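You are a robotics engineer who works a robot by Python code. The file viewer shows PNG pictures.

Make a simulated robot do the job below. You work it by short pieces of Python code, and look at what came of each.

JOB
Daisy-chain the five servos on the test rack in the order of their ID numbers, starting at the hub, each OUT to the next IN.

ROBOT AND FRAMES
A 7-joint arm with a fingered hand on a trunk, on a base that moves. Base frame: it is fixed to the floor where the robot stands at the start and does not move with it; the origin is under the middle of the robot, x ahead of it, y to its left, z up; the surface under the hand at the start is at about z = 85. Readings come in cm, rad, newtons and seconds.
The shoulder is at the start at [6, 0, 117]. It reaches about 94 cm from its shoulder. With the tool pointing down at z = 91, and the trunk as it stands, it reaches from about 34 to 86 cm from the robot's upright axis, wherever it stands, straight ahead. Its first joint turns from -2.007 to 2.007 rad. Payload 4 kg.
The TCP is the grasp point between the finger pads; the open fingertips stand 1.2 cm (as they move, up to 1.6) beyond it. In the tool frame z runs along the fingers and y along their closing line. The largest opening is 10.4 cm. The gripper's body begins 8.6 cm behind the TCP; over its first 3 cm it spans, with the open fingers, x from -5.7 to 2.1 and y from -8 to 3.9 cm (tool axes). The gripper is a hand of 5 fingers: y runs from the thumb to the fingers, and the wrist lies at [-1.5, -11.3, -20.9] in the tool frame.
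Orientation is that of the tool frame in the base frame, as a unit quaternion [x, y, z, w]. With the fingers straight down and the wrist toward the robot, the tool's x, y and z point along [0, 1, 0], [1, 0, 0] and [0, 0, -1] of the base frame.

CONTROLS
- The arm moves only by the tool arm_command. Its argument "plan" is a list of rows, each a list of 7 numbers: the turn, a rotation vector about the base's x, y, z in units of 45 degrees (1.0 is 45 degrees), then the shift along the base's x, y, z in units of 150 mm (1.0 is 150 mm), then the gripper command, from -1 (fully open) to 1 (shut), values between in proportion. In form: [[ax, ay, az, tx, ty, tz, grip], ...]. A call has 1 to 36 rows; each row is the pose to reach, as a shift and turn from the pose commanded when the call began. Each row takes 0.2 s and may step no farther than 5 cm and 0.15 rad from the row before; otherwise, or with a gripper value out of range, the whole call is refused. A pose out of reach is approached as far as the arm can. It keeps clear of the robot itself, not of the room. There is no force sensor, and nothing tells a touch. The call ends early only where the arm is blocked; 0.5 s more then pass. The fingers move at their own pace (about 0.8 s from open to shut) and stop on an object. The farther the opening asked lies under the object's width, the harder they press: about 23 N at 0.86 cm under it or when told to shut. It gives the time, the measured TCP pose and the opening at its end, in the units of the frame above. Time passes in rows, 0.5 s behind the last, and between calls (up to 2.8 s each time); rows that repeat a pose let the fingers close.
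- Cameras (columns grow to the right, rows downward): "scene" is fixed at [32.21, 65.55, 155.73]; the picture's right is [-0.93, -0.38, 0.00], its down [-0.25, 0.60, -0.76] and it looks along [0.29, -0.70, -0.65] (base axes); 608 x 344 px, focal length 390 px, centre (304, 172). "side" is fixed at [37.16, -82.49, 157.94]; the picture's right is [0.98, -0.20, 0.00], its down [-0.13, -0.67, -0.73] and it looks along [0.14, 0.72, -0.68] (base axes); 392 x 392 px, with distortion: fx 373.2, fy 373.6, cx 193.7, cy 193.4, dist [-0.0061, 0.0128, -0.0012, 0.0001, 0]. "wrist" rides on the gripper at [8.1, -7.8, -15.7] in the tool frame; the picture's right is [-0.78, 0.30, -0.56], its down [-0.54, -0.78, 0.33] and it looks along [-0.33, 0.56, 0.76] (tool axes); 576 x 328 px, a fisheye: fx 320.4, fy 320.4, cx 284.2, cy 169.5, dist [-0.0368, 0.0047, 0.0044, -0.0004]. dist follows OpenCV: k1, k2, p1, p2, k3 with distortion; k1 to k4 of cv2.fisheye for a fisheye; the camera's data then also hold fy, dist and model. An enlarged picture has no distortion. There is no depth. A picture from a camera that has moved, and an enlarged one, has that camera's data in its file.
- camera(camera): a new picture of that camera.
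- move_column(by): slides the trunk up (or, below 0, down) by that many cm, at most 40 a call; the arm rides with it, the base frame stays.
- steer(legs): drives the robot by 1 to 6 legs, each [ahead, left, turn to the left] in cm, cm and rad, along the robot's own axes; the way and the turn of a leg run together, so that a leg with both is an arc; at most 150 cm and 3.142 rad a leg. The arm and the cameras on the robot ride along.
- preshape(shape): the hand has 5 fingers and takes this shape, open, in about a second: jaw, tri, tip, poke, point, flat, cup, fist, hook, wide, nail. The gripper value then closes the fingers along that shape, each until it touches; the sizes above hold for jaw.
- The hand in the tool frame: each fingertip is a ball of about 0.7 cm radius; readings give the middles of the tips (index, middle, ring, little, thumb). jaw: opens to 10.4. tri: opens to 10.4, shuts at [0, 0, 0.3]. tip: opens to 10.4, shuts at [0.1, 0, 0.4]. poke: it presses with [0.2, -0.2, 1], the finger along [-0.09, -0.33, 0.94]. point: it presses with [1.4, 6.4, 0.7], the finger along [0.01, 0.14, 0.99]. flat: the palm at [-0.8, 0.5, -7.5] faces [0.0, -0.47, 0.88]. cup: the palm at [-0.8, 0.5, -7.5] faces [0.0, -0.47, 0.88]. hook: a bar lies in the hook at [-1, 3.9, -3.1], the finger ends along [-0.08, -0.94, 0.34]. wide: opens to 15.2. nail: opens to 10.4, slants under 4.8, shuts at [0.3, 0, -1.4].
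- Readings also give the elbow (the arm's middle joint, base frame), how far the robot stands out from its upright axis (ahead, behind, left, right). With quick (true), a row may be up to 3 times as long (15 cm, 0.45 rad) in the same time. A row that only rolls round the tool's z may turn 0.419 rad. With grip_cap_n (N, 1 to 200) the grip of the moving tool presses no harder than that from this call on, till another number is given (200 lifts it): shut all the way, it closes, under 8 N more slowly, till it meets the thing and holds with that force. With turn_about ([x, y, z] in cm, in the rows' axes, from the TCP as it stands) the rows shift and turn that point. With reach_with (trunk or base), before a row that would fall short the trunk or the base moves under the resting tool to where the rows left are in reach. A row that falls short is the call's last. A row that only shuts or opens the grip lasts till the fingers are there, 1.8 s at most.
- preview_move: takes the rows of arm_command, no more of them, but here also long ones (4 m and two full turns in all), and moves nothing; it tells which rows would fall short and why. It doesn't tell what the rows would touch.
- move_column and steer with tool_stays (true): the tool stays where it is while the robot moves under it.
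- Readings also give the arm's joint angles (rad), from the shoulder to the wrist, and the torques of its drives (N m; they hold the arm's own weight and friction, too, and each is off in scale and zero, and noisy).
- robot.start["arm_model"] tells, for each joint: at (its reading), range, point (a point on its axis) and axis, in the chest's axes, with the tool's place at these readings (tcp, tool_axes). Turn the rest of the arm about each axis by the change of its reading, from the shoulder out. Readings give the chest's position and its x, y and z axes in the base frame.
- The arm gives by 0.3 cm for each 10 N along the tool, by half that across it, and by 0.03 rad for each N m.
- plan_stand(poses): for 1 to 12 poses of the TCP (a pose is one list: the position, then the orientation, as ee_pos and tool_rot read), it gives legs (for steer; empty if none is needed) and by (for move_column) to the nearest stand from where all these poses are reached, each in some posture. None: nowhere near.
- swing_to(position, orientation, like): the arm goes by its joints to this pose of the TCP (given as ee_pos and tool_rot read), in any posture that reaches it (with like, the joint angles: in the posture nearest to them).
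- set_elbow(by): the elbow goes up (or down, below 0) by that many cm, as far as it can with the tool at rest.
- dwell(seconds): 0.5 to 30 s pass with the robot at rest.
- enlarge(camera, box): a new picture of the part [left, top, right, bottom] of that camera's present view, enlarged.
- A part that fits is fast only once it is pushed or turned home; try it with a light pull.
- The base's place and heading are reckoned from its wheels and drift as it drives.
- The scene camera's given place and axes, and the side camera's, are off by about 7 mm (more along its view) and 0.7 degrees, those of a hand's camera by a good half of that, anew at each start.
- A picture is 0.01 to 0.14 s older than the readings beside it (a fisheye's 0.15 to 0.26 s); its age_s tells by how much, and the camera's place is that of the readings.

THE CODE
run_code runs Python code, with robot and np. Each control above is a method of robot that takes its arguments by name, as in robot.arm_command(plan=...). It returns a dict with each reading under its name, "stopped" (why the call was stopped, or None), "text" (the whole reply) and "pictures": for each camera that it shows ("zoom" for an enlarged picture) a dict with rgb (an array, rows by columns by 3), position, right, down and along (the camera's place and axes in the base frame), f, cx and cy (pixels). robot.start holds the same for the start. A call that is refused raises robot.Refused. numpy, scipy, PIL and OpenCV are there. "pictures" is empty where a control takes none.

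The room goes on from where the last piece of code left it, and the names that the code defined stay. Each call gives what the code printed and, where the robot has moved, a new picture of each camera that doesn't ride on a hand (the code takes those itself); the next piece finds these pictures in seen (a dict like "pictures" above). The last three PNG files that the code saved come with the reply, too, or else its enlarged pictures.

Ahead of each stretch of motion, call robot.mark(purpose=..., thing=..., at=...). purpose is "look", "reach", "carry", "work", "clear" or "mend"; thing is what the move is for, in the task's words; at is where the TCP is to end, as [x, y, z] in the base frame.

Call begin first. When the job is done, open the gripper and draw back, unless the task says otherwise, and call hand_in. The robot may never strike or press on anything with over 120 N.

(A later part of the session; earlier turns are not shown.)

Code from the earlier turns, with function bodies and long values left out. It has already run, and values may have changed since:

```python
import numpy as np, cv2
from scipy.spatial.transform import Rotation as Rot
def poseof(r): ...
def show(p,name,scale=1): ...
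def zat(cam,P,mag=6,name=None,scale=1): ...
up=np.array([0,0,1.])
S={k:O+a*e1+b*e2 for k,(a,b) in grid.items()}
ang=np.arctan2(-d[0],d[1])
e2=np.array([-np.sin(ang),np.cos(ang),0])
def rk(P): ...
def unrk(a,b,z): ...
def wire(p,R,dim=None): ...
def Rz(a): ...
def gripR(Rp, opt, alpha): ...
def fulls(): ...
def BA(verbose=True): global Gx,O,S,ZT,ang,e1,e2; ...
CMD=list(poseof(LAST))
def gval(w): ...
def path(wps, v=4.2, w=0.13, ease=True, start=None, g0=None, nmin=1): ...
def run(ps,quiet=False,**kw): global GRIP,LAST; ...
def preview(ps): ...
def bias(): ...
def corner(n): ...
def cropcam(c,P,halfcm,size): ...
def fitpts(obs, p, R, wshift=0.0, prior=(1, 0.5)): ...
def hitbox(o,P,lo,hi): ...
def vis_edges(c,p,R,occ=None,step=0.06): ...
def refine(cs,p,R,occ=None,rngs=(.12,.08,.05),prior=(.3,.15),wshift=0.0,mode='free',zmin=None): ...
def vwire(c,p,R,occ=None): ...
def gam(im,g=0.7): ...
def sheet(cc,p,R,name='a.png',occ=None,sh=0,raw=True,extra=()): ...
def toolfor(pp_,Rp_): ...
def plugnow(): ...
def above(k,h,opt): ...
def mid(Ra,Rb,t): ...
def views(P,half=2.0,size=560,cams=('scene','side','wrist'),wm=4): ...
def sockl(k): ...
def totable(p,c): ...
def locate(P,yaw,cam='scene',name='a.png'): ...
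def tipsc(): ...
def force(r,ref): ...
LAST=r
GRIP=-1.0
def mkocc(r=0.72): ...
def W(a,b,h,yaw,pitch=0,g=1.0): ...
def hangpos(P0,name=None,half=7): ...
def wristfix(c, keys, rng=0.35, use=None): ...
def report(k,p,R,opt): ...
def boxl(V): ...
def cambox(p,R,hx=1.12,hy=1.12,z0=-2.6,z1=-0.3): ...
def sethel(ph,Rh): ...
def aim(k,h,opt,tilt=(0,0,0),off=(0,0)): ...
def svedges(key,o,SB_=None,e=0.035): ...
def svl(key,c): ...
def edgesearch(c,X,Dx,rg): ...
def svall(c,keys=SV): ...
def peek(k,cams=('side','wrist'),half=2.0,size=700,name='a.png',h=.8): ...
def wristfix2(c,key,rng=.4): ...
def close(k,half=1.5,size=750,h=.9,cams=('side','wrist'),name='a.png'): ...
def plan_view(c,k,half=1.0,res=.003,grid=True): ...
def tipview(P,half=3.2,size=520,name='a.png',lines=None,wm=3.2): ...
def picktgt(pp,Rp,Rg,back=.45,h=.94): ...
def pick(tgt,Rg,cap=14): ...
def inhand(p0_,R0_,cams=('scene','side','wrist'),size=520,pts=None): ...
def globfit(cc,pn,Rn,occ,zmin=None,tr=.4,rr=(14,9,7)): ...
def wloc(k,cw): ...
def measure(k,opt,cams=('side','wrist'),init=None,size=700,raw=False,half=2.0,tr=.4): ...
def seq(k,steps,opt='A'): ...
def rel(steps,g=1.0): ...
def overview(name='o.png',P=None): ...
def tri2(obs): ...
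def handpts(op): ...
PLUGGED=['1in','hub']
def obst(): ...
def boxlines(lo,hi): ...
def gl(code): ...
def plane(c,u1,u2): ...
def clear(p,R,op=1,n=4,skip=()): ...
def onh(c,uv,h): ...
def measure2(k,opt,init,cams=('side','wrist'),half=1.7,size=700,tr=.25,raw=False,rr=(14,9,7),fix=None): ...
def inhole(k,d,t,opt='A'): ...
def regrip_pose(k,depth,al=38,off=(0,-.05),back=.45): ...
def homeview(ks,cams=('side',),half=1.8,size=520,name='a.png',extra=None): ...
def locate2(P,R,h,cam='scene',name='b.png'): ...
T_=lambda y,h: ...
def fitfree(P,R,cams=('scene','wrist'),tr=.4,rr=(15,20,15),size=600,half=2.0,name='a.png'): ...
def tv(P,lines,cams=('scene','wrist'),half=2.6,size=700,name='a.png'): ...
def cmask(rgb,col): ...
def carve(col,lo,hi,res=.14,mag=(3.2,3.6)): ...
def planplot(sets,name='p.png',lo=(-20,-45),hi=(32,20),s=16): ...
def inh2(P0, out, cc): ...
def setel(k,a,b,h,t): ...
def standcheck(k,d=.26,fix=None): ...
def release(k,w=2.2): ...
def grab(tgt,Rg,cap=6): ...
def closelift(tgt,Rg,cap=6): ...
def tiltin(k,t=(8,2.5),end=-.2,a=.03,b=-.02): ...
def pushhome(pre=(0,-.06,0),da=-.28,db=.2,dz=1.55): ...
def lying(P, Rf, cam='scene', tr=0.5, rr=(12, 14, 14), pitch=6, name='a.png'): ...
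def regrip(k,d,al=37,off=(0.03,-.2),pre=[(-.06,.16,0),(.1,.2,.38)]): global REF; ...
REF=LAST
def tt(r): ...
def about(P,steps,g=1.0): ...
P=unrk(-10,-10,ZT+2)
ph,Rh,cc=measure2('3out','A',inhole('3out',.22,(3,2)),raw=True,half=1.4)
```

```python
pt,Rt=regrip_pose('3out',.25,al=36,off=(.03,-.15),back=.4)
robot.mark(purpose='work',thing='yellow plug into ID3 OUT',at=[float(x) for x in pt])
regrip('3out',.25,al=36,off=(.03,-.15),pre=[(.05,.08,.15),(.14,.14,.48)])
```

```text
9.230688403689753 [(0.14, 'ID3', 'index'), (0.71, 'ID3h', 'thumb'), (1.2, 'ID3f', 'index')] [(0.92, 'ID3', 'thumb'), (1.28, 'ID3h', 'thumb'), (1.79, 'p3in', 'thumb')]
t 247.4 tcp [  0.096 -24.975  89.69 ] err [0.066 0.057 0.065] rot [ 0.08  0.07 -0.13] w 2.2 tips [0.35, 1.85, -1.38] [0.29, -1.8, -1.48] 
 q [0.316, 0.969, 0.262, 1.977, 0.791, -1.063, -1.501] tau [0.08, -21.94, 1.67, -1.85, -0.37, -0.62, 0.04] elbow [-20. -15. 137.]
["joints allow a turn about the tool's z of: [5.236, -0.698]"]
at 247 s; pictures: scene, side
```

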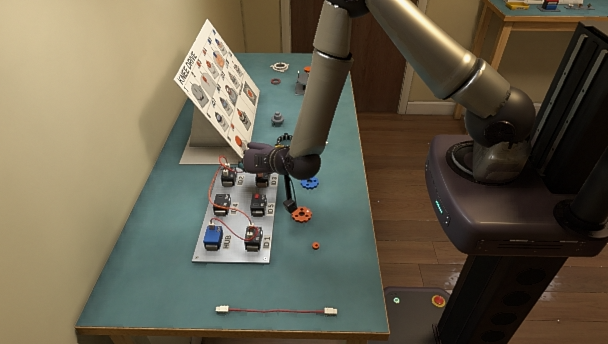

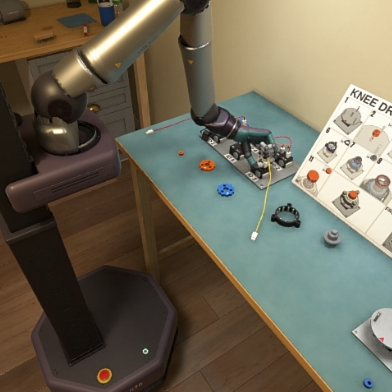

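```python
ph,Rh=standcheck('3out')
```

```text
wrist shift [-0.098 -0.005 -0.203] far [-0.06 -0.02 -0.13] score 0.76
wrist shift [0.017 0.016 0.007] score 0.09
nose tip a,b,h [-0.033  0.017 -0.366] rot about a,b,z [-1.3  2.6  1.5]
nose tip a,b,h [-0.025  0.025 -0.365] rot about a,b,z [-1.1  2.4  0.4]
tips in plug frame [[-0.43, -1.82, -0.19], [-0.39, 1.83, -0.11]]
at 248 s; pictures: a.png
```

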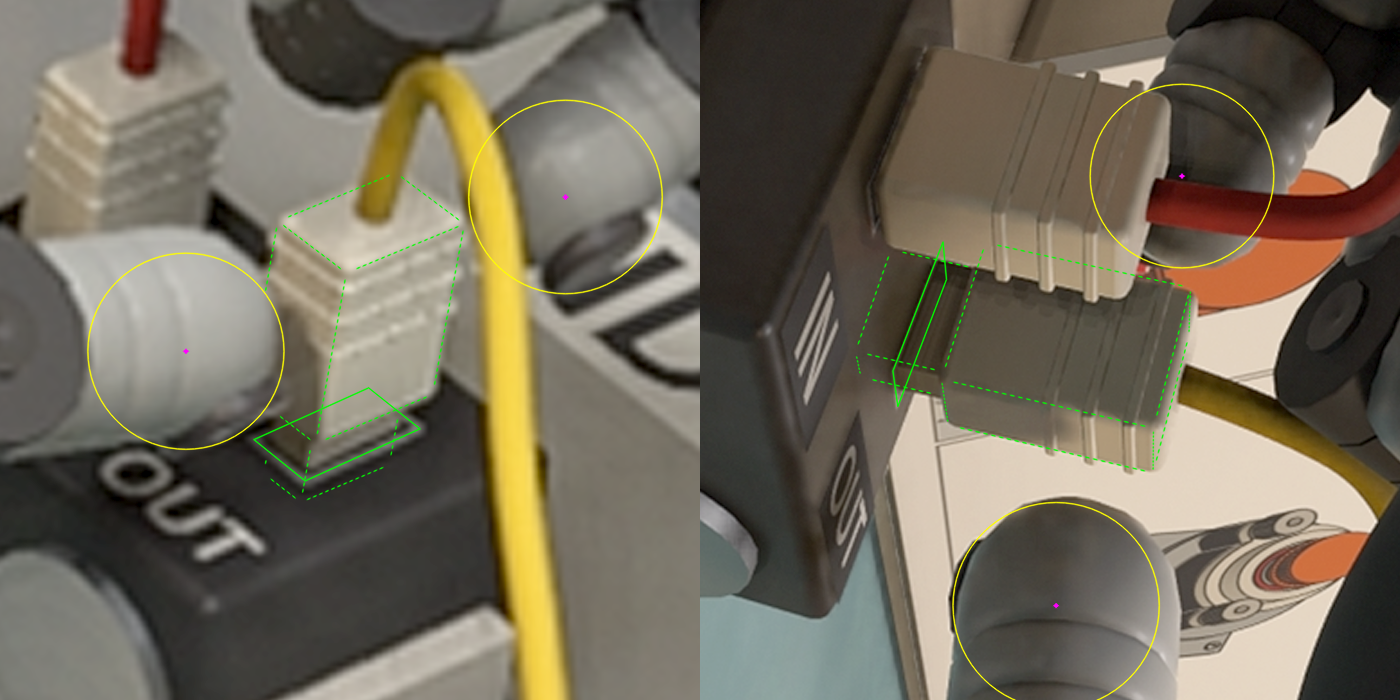

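```python
robot.mark(purpose='work',thing='yellow plug into ID3 OUT',at=[float(x) for x in CMD[0]-1.48*up])
pushhome(pre=(0,0,0),da=-.3,db=.2,dz=1.48)
```

```text
t 250.8 tcp [ -0.002 -24.98   88.87 ] err [ 0.268 -0.147  0.725] rot [ 0.06 -0.6  -0.35] w 0.64 tips [0.25, 1.03, -1.29] [0.03, -1.12, -1.7] 
 q [0.311, 1.0, 0.255, 1.965, 0.773, -1.084, -1.475] tau [-1.45, -8.98, 3.39, 1.85, 0.93, 2.01, 0.3] elbow [-19. -15. 136.]
["joints allow a turn about the tool's z of: [5.236, -0.698]"]
[-2.7 -0.9 24.9]
at 251 s; pictures: scene, side
```

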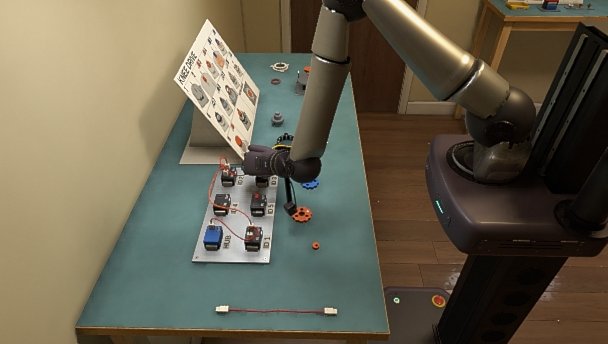

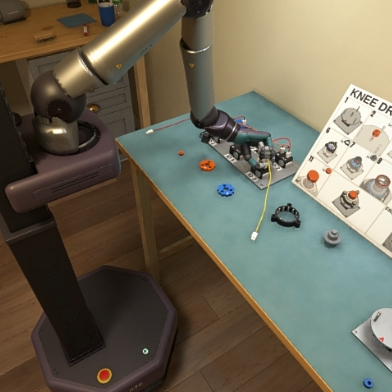

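```python
homeview(['3out'],cams=('side','wrist'),size=700)
```

```text
at 251 s; pictures: a.png
```

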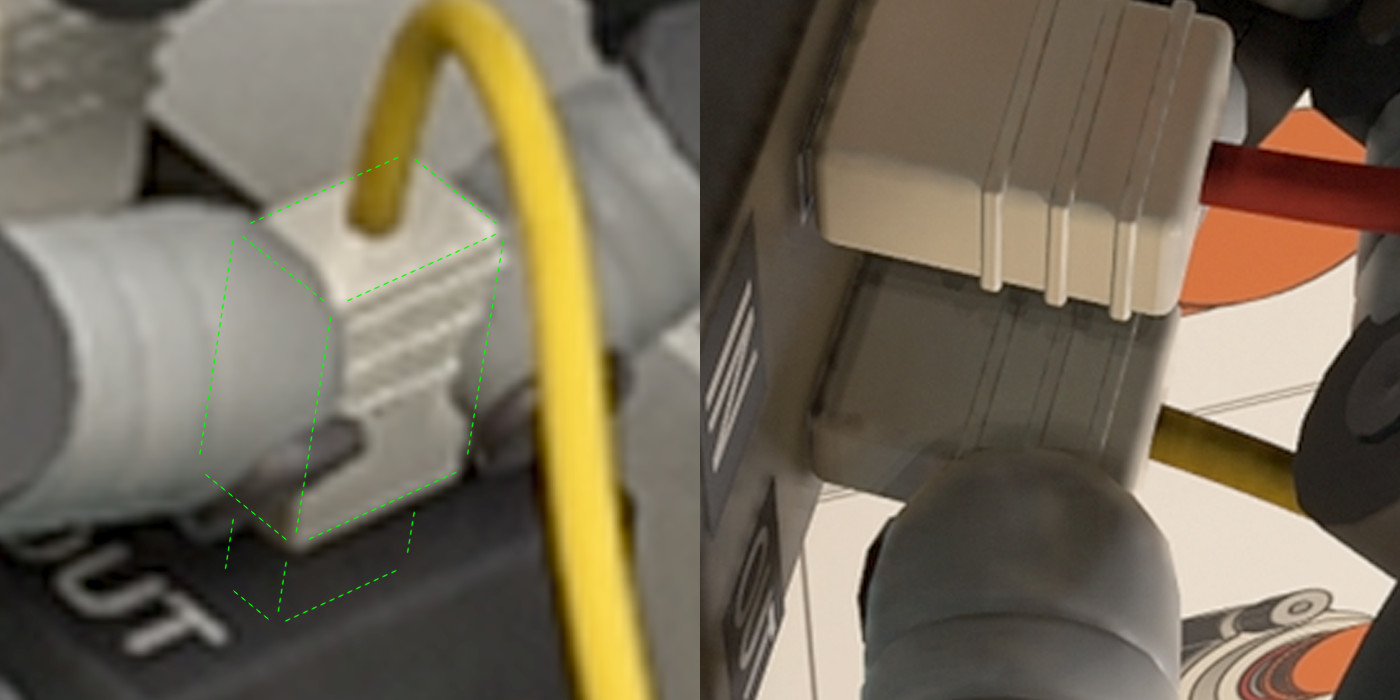

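```python
robot.mark(purpose='work',thing='light pull on plug in ID3 OUT',at=[float(x) for x in CMD[0]+1.2*up])
r=run(rel([(.1,-.04,.55),(.22,-.08,1.0),(.25,-.08,1.2)])); print(force(LAST,REF))
```

```text
t 251.7 tcp [ -0.049 -24.961  89.27 ] err [-0.029 -0.049 -0.075] rot [ 0.04  0.28 -0.06] w 0.53 tips [0.25, 1.03, -1.29] [0.23, -1.09, -1.58] 
 q [0.321, 0.984, 0.267, 1.974, 0.782, -1.073, -1.497] tau [-0.99, -24.45, 1.66, -1.79, -0.53, -1.18, -0.02] elbow [-20. -15. 136.]
["joints allow a turn about the tool's z of: [5.236, -0.698]"]
[ 2.4 -2.3 -6.5]
at 252 s; pictures: scene, side
```

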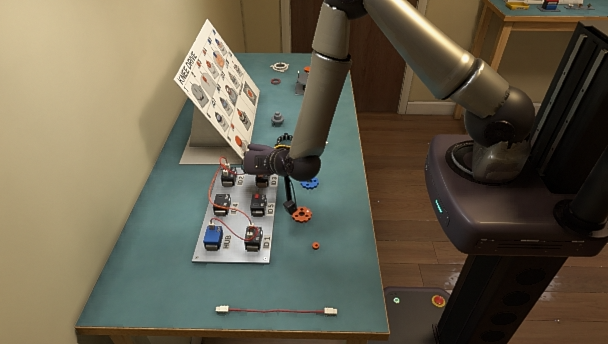

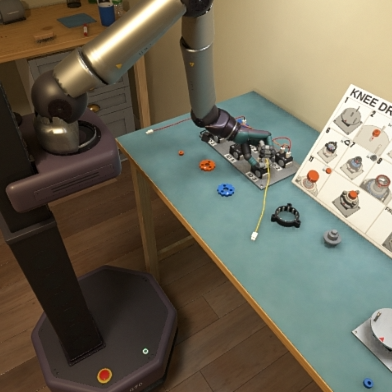

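```python
homeview(['3out'],cams=('side','wrist'),size=600)
```

```text
at 252 s; pictures: a.png
```

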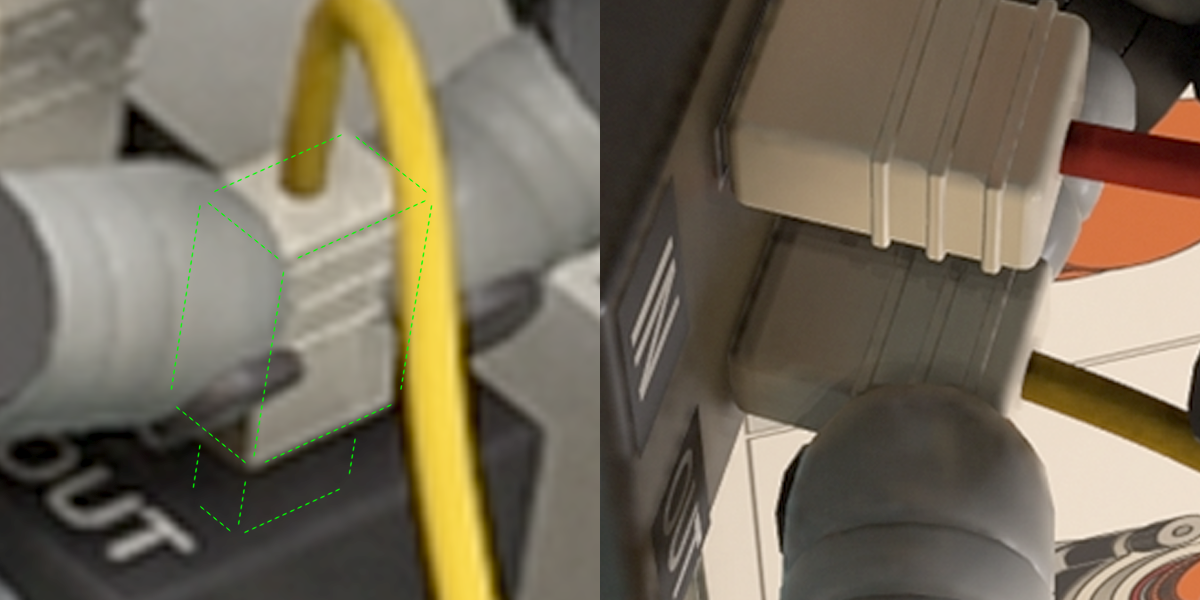

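```python
PLUGGED.append('3out')
fulls()
c=zat('side',unrk(-12,-36,ZT),3); 
c2=cropcam(zat('side',unrk(-15,-39,ZT+.4),6),unrk(-15,-39,ZT+.4),4,700)
show(np.hstack([cv2.resize(c['rgb'],(700,700),interpolation=cv2.INTER_CUBIC),c2['rgb']]),'a.png')
```

```text
at 252 s; pictures: a.png
```

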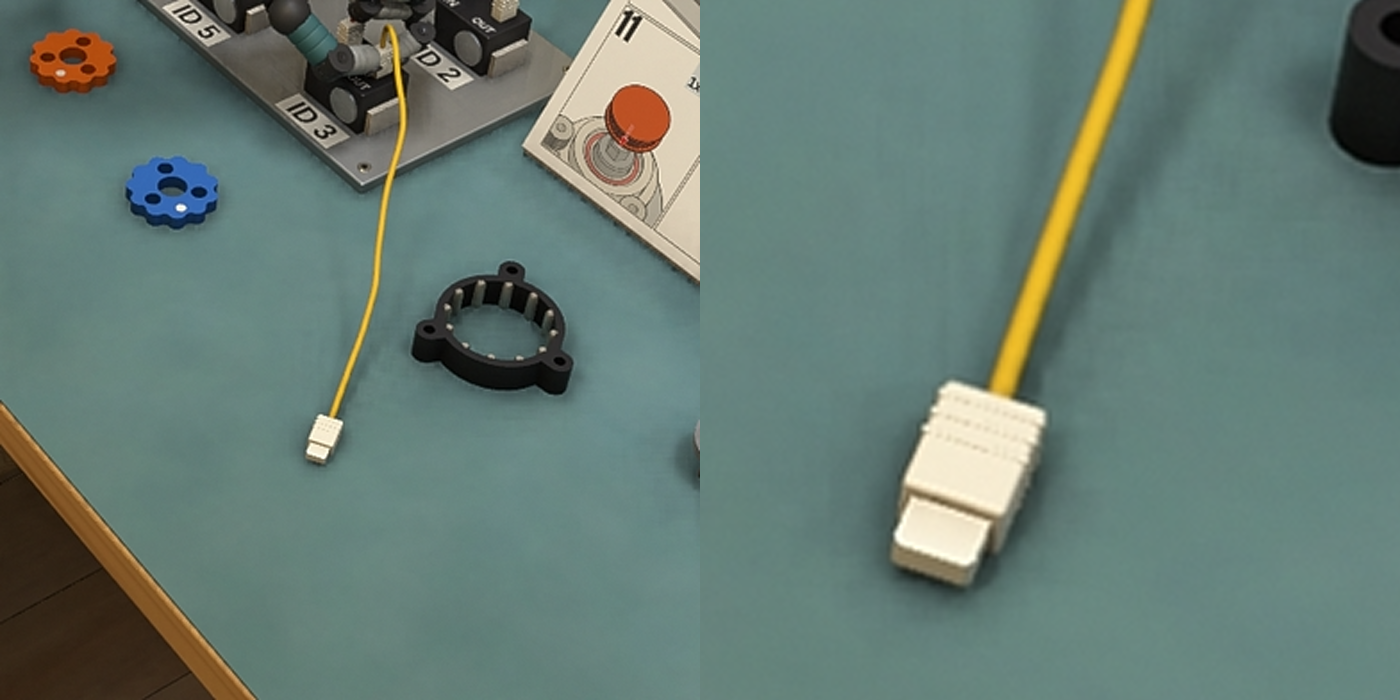

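```python
P=onh(c2,(975,465),.5) if False else onh(c2,(275,465),.6)
print(rk(P))
pp,Rp,Rf=lying(P,Rz(ang+np.radians(220)),cam='side',pitch=2)
for al in (30,35):
    Rg=gripR(Rf,'A',al); g,tgt=picktgt(pp,Rf,Rg,.5,.85)
    print(al,tgt,rk(tgt),clear(tgt-up*.3,Rg,1,5)); print(Rg.round(2)); print('wrist at',tgt+Rg@np.array([-1.5,-11.3,-20.9]))
    print(np.degrees(Rot.from_matrix(Rg@CMD[1].T).as_rotvec()))
print(CMD[1].round(2))
```

```text
[-16.948 -39.984  85.577]
plug [-16.902 -39.871  85.432] yaw -146.6 pitch 3.8 roll -0.6 -0.49
30 [ 63.526 -25.278  84.472] [-16.897 -39.868  84.472] [(-0.32, 'table', 'nails'), (1.49, 'ring', 'little'), (7.45, 'plate', 'palm2'), (7.47, 'bg', 'little'), (9.74, 'poster', 'wrist')]
[[-0.5  -0.82 -0.29]
 [-0.71  0.58 -0.41]
 [ 0.5   0.   -0.87]]
wrist at [ 79.532 -22.189 101.822]
[11.901 98.479 96.998]
35 [ 63.46  -25.373  84.52 ] [-16.994 -39.932  84.52 ] [(-0.36, 'table', 'little'), (1.25, 'ring', 'little'), (6.89, 'plate', 'palm2'), (7.1, 'bg', 'little'), (8.18, 'poster', 'wrist')]
[[-0.47 -0.82 -0.33]
 [-0.67  0.58 -0.47]
 [ 0.57 -0.   -0.82]]
wrist at [ 80.311 -21.085 100.78 ]
[ 12.552 103.864  93.735]
[[-0.21  0.93  0.3 ]
 [ 0.55  0.37 -0.75]
 [-0.81  0.   -0.59]]
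at 252 s; pictures: a.png
```

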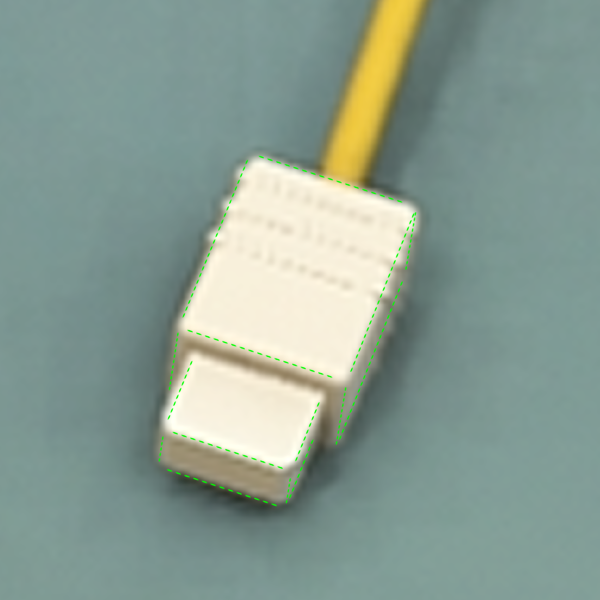

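```python
Rg=gripR(Rf,'A',30); g,tgt=picktgt(pp,Rf,Rg,.5,.85); g2=gval(2.2)
p0_,R0_=CMD[0].copy(),CMD[1].copy()
wps=[(p0_+1.5*e2+3.8*up,R0_,g2),(unrk(-6,-29,ZT+13),mid(R0_,Rg,.4),g2),(tgt+up*6+Rf[:,0]*.3,mid(R0_,Rg,.92),g2),(tgt+up*2.2,Rg,g2)]
ps=path(wps,v=4.2,w=.135,start=(p0_+.4*e2+.8*up,R0_),g0=g2); print(len(ps))
preview(ps)
for i,(p,R,g_) in enumerate(ps): print(i,rk(p).round(1),clear(p,R,1,3))
print(robot.plan_stand(poses=[[*map(float,tgt),*map(float,Rot.from_matrix(Rg).as_quat())]])['text'])
print(LAST['trunk travel left (down, up)'],LAST['chest position'])
```

```text
20
every row is in reach
fingertips at the last pose, as now bent (base frame): [[62.9, -24.4, 88.0], [65.8, -22.4, 91.5], [67.1, -21.1, 91.2], [67.8, -20.0, 91.1], [64.8, -25.4, 88.3]]
0 [  0.  -23.6  92.5] [(2.38, 'p3out', 'nails'), (2.46, 'p3in', 'index'), (3.74, 'ID3', 'nails')]
1 [ -0.5 -23.4  94.2] [(3.84, 'p3in', 'index'), (3.85, 'p3out', 'nails'), (5.37, 'ID3', 'nails')]
2 [ -1.1 -23.8  95.4] [(4.77, 'p3out', 'nails'), (4.84, 'p3in', 'index'), (6.39, 'ID3', 'nails')]
3 [ -1.9 -24.5  96.3] [(5.57, 'p3out', 'nails'), (5.7, 'p3in', 'index'), (7.21, 'ID3', 'nails')]
4 [ -2.8 -25.4  97. ] [(6.24, 'p3out', 'nails'), (6.35, 'p3in', 'index'), (7.85, 'ID3', 'nails')]
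5 [ -3.7 -26.5  97.5] [(6.76, 'p3out', 'index'), (6.96, 'p3in', 'index'), (8.33, 'ID3', 'nails')]
6 [ -4.6 -27.6  97.8] [(7.24, 'p3out', 'index'), (7.59, 'p3in', 'index'), (8.67, 'ID3', 'index')]
7 [ -5.6 -28.6  98. ] [(7.82, 'p3out', 'index'), (8.16, 'p3in', 'index'), (8.97, 'ID3', 'index')]
8 [ -6.6 -29.6  97.9] [(8.45, 'p3out', 'index'), (8.85, 'p3in', 'index'), (9.37, 'ID3', 'index')]
9 [ -7.9 -30.9  97.7] [(9.27, 'p3out', 'index'), (9.87, 'p3in', 'index'), (9.96, 'ID3', 'index')]
10 [ -9.4 -32.3  97.3] [(10.45, 'p3out', 'index'), (10.77, 'ID3', 'index'), (10.97, 'ID3h', 'index')]
11 [-11.  -33.9  96.7] [(10.92, 'ring', 'nails'), (11.33, 'table', 'nails'), (11.44, 'bg', 'index')]
12 [-12.6 -35.4  96. ] [(10.06, 'ring', 'nails'), (10.66, 'table', 'nails'), (11.43, 'bg', 'index')]
13 [-14.  -36.9  95.1] [(9.59, 'ring', 'nails'), (9.86, 'table', 'nails'), (11.43, 'bg', 'index')]
14 [-15.3 -38.2  94. ] [(8.93, 'table', 'nails'), (9.04, 'ring', 'ring'), (11.5, 'bg', 'index')]
15 [-16.3 -39.2  92.9] [(7.89, 'table', 'nails'), (7.92, 'ring', 'little'), (11.64, 'bg', 'index')]
16 [-17.  -39.9  91.6] [(6.75, 'table', 'nails'), (6.8, 'ring', 'little'), (11.57, 'bg', 'middle')]
17 [-17.1 -40.   90.1] [(5.46, 'table', 'nails'), (5.53, 'ring', 'little'), (10.83, 'bg', 'ring')]
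18 [-17. -40.  88.] [(3.46, 'table', 'nails'), (3.57, 'ring', 'little'), (9.63, 'bg', 'little')]
19 [-16.9 -39.9  86.7] [(2.18, 'table', 'nails'), (2.56, 'ring', 'little'), (8.68, 'bg', 'little')]
legs: [[7.5, -7.5, 0.0]]
by: 0.0
[-75.0, 24.0] [17.38, -6.59, 117.01]
at 252 s; pictures: scene, side
```

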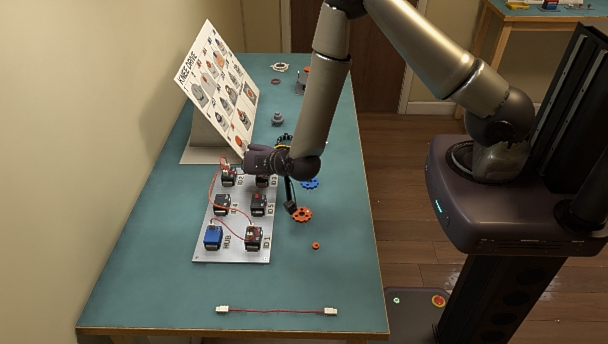

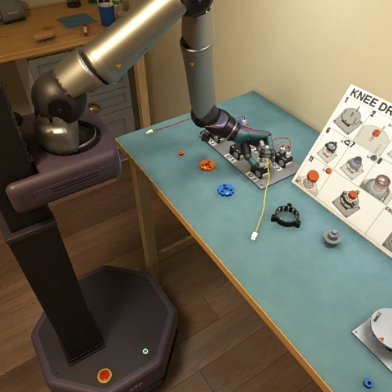

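```python
ps2=ps+[(tgt+up*.8,Rg,g2),(tgt-up*.45,Rg,g2)]
preview(ps2)
overview(P=unrk(4,-17,ZT+4))
```

```text
every row is in reach
fingertips at the last pose, as now bent (base frame): [[62.9, -24.4, 85.4], [65.8, -22.4, 88.8], [67.1, -21.1, 88.6], [67.8, -20.0, 88.4], [64.8, -25.4, 85.6]]
at 252 s; pictures: scene, side, o.png
```

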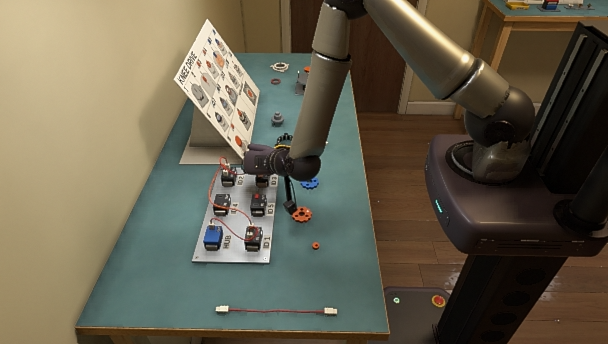

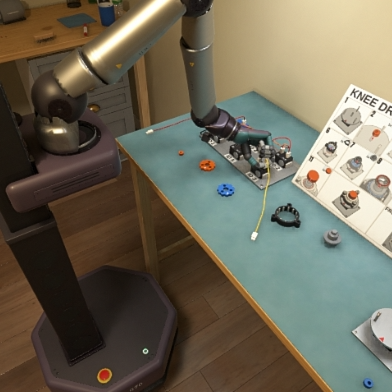

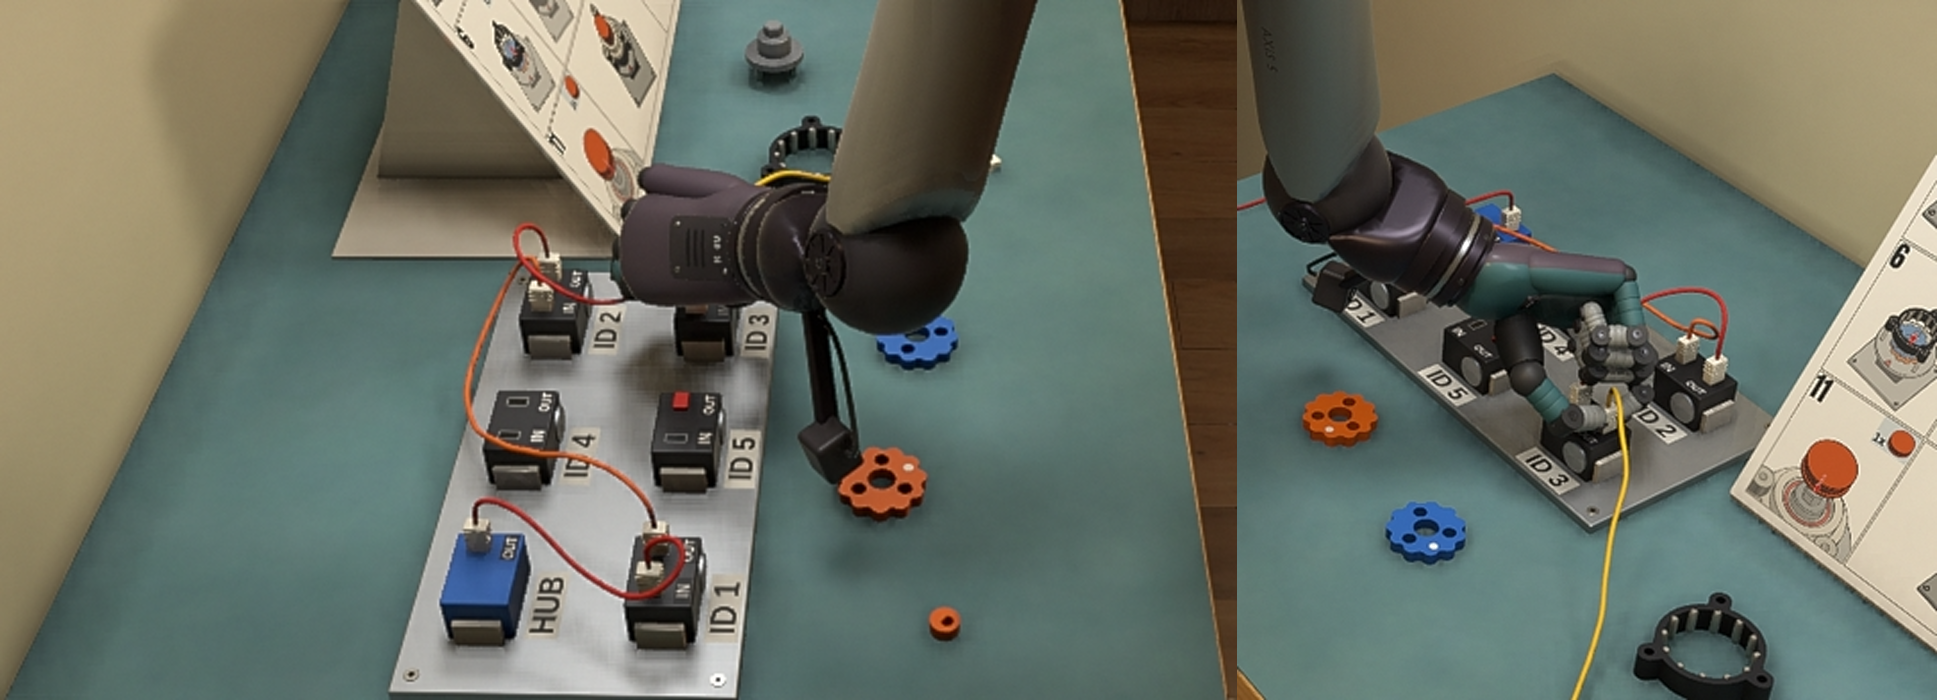

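```python
p0_,R0_,g2=release('3out')
robot.mark(purpose='reach',thing='loose plug of the yellow cable',at=[float(x) for x in tgt])
wps=[(p0_+1.5*e2+3.8*up,R0_,g2),(unrk(-6,-29,ZT+13),mid(R0_,Rg,.4),g2),(tgt+up*6+Rf[:,0]*.3,mid(R0_,Rg,.92),g2),(tgt+up*1.5,Rg,g2)]
run(path(wps,v=4.2,w=.135))
```

```text
t 257.3 tcp [-16.881 -39.973  86.06 ] err [ 0.016 -0.105  0.088] rot [ 0.14  0.21 -0.15] w 2.28 tips [0.24, 1.93, -1.41] [0.33, -1.95, -1.58] 
 q [0.532, 1.295, -0.276, 1.03, 0.035, 1.611, -2.716] tau [-0.39, -27.81, -2.19, -3.31, -0.5, 0.71, 0.03] elbow [-18. -23. 126.]
["joints allow a turn about the tool's z of: [6.283, -0.873]"]
at 257 s; pictures: scene, side
```

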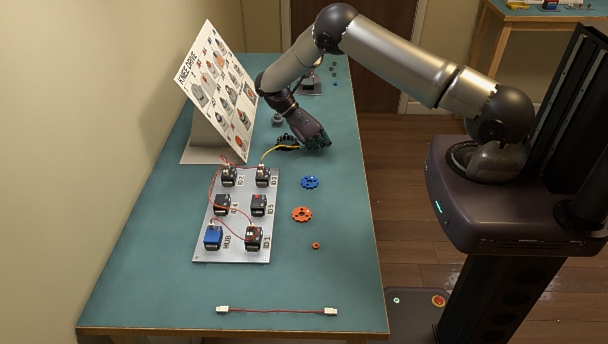

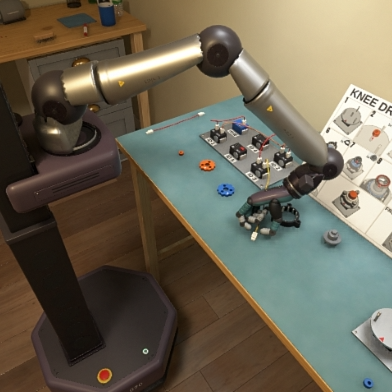

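```python
cc=tv(pp+up*.5,wire(pp,Rp),cams=('side','wrist'),name='a.png')
Go=carve('orange',(-2,-25,0),(18,2,11)); Gr=carve('red',(-4,-28,0),(16,4,13))
planplot([Go,Gr],lo=(-8,-30),hi=(20,6),s=28)
overview(P=unrk(4,-17,ZT+4))
```

```text
at 257 s; pictures: a.png, p.png, o.png
```

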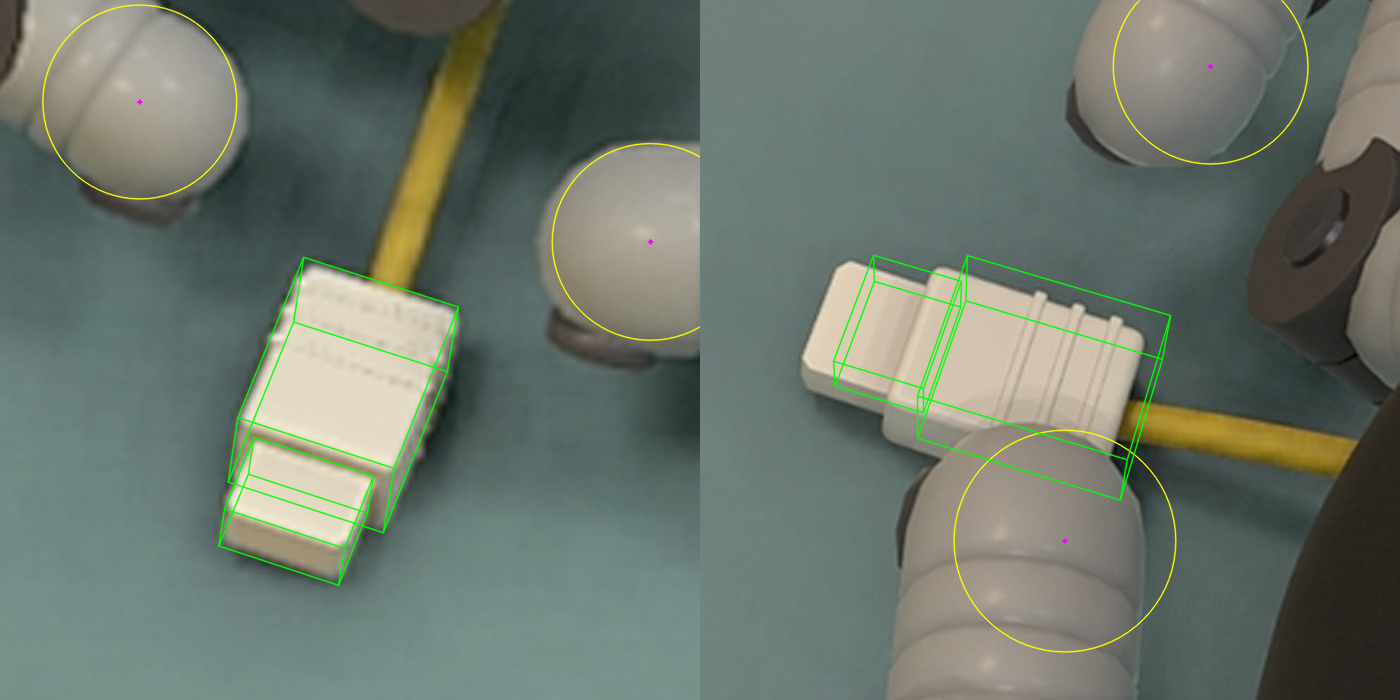

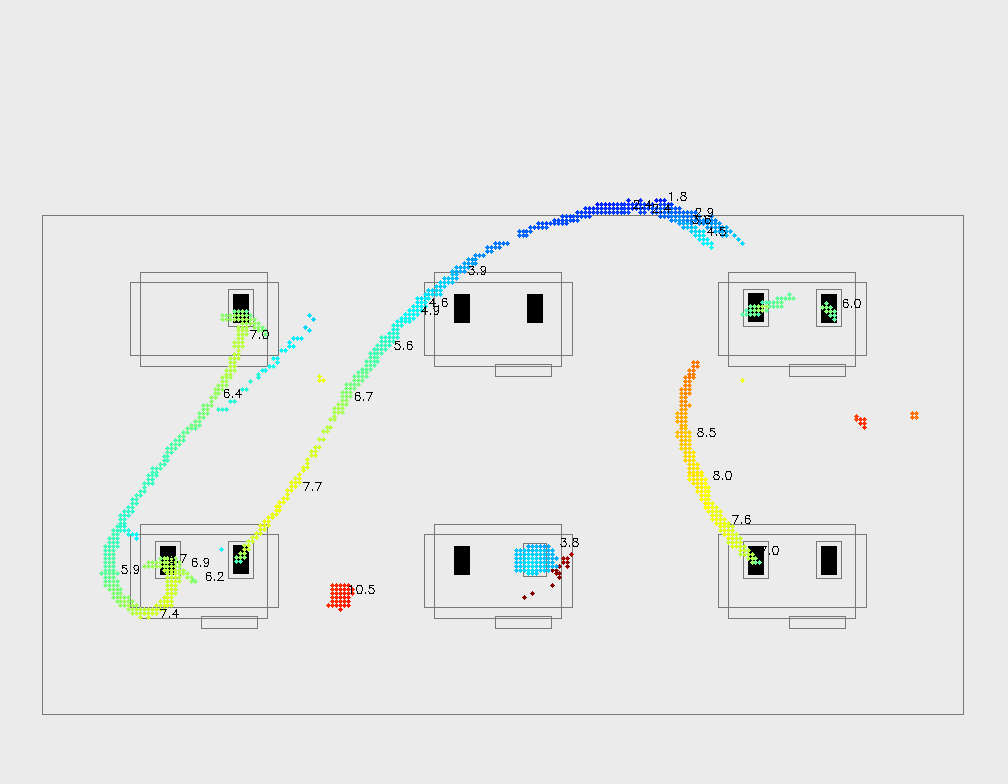

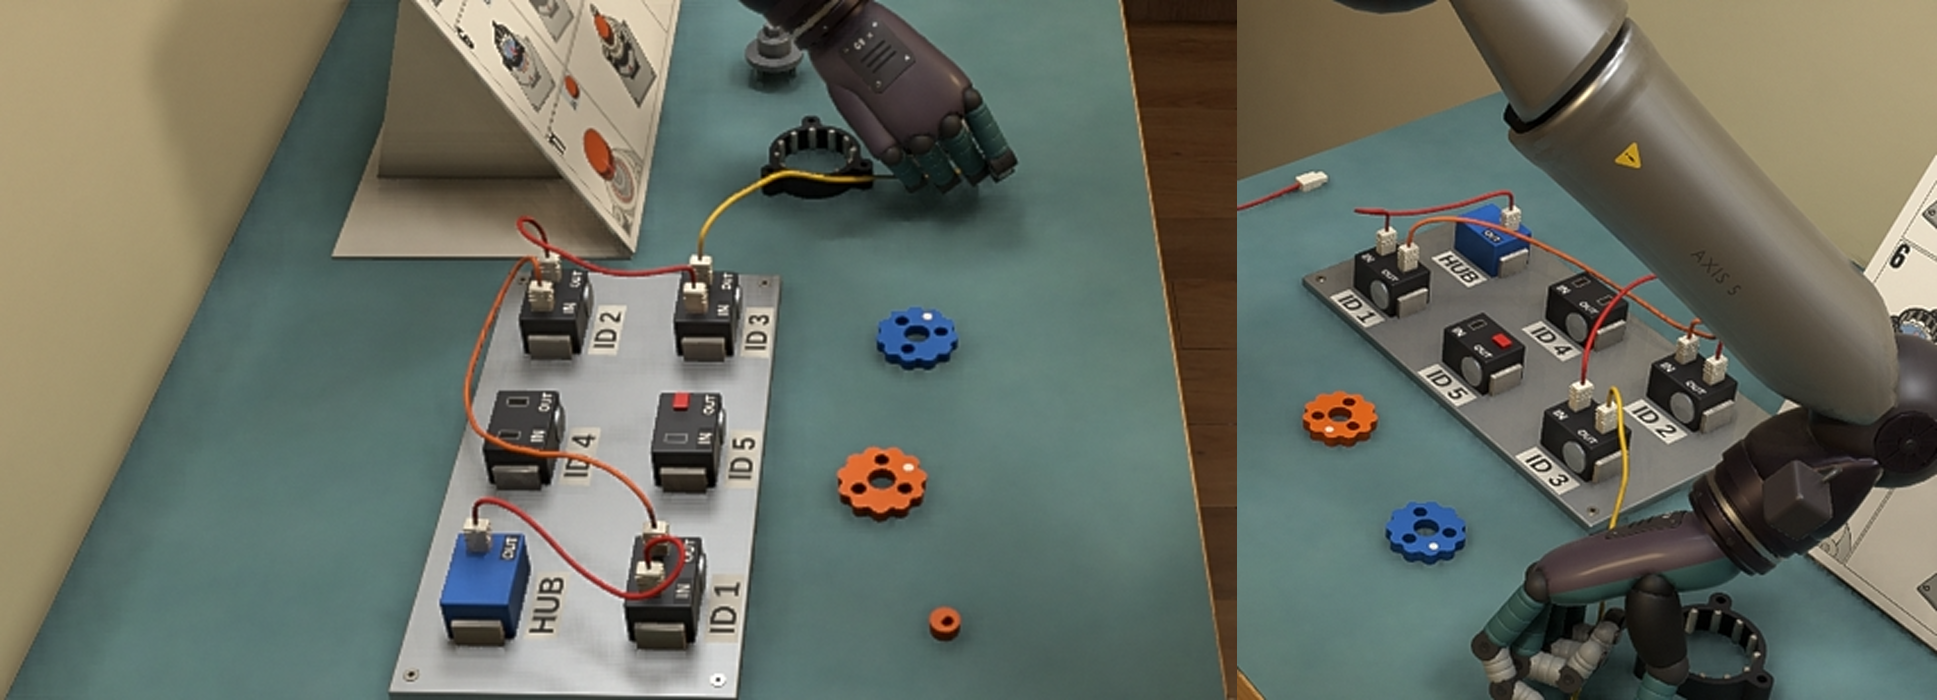

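```python
tgt=tgt+.06*e2+.05*Rf[:,0]
robot.mark(purpose='reach',thing='loose plug of the yellow cable',at=[float(x) for x in tgt])
run([(tgt+up*.7,Rg,GRIP),(tgt+up*.15,Rg,GRIP),(tgt-up*.1,Rg,GRIP)])
print(((tipsc()[[0,4]]-pp)@Rf).round(2), tipsc()[[0,4]][:,2]-ZT)
```

```text
t 258.9 tcp [-17.059 -39.935  84.41 ] err [-0.12  -0.1    0.038] rot [ 0.21  0.12 -0.04] w 2.26 tips [0.2, 1.8, -1.42] [0.33, -1.95, -1.58] 
 q [0.536, 1.328, -0.269, 1.012, 0.037, 1.593, -2.707] tau [-0.61, -25.93, -1.45, -2.94, -0.13, 0.66, -0.03] elbow [-19. -23. 125.]
["joints allow a turn about the tool's z of: [6.283, -0.873]"]
[[-0.53 -1.85  0.27]
 [-0.49  1.9   0.47]] [0.725 0.929]
at 259 s; pictures: scene, side
```

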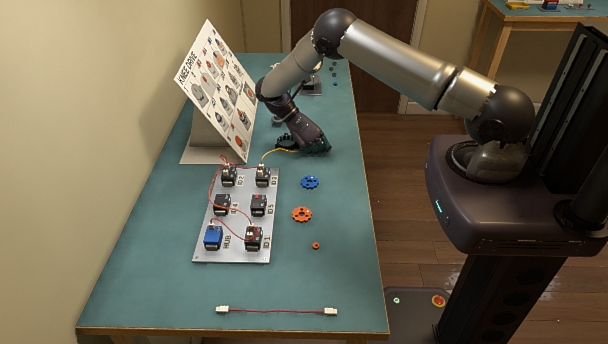

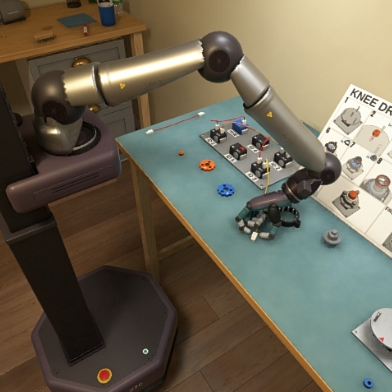

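```python
cc=tv(pp+up*.2,wire(pp,Rp),cams=('side','wrist'),name='a.png')
```

```text
at 259 s; pictures: a.png
```

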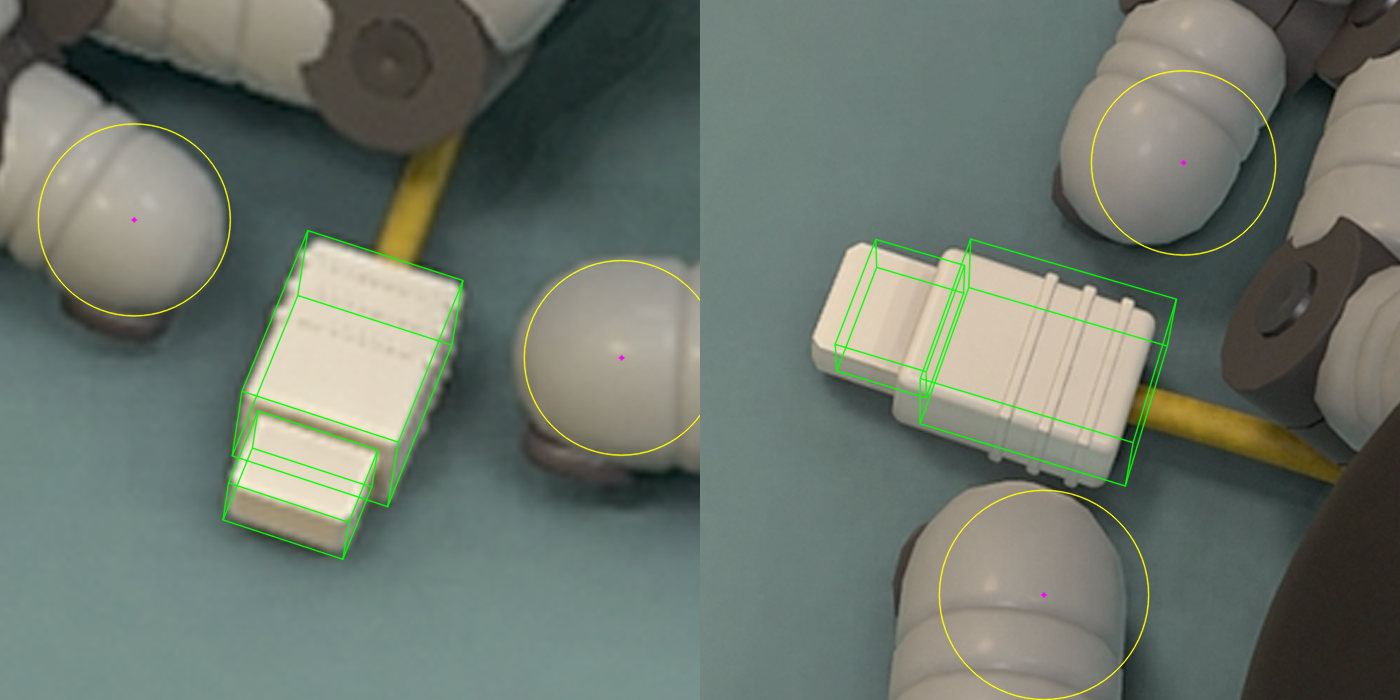

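```python
robot.mark(purpose='carry',thing='yellow plug to ID4 IN',at=[float(x) for x in S['4in']+up*2])
closelift(tgt-up*.04,Rg,6)
```

```text
t 260.6 tcp [-16.998 -39.669  86.11 ] err [-0.059  0.166 -0.002] rot [ 0.21  0.12 -0.04] w 0.71 tips [0.31, 1.04, -1.3] [0.3, -1.31, -1.45] 
 q [0.532, 1.288, -0.269, 1.04, 0.03, 1.607, -2.71] tau [0.07, -26.65, -2.12, -3.7, -0.52, 0.85, -0.04] elbow [-19. -23. 127.]
["joints allow a turn about the tool's z of: [6.283, -0.873]"]
at 261 s; pictures: scene, side
```

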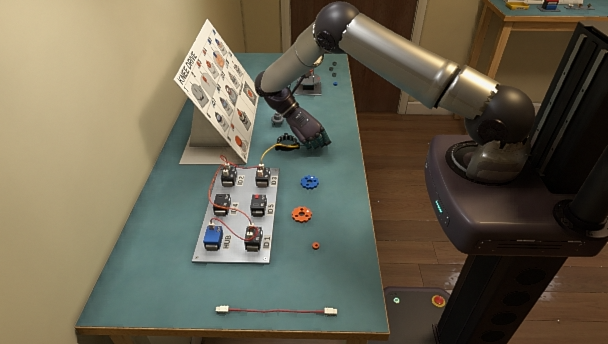

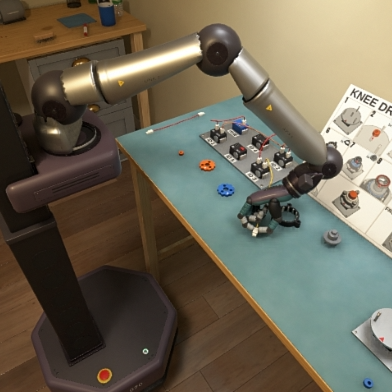

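```python
P0=pp-.17*Rg[:,1]+(CMD[0]-tgt)+.05*up
out,cc=fitfree(P0,Rp,cams=('side','wrist')); ph,Rh=inh2(P0,out,cc)
```

```text
side [-16.938 -40.05   87.309] rel rot [2.1 1.8 2.2] -0.49
wrist [-16.712 -40.224  87.588] rel rot [-0.9 -1.3  1.1] -0.45
[-16.816 -39.934  87.122] in tool [ 0.464 -0.15  -0.899] tips in plug [[-0.37, -1.19, 0.22], [-0.41, 1.16, 0.41]] alpha 32.6
at 261 s; pictures: a.png
```

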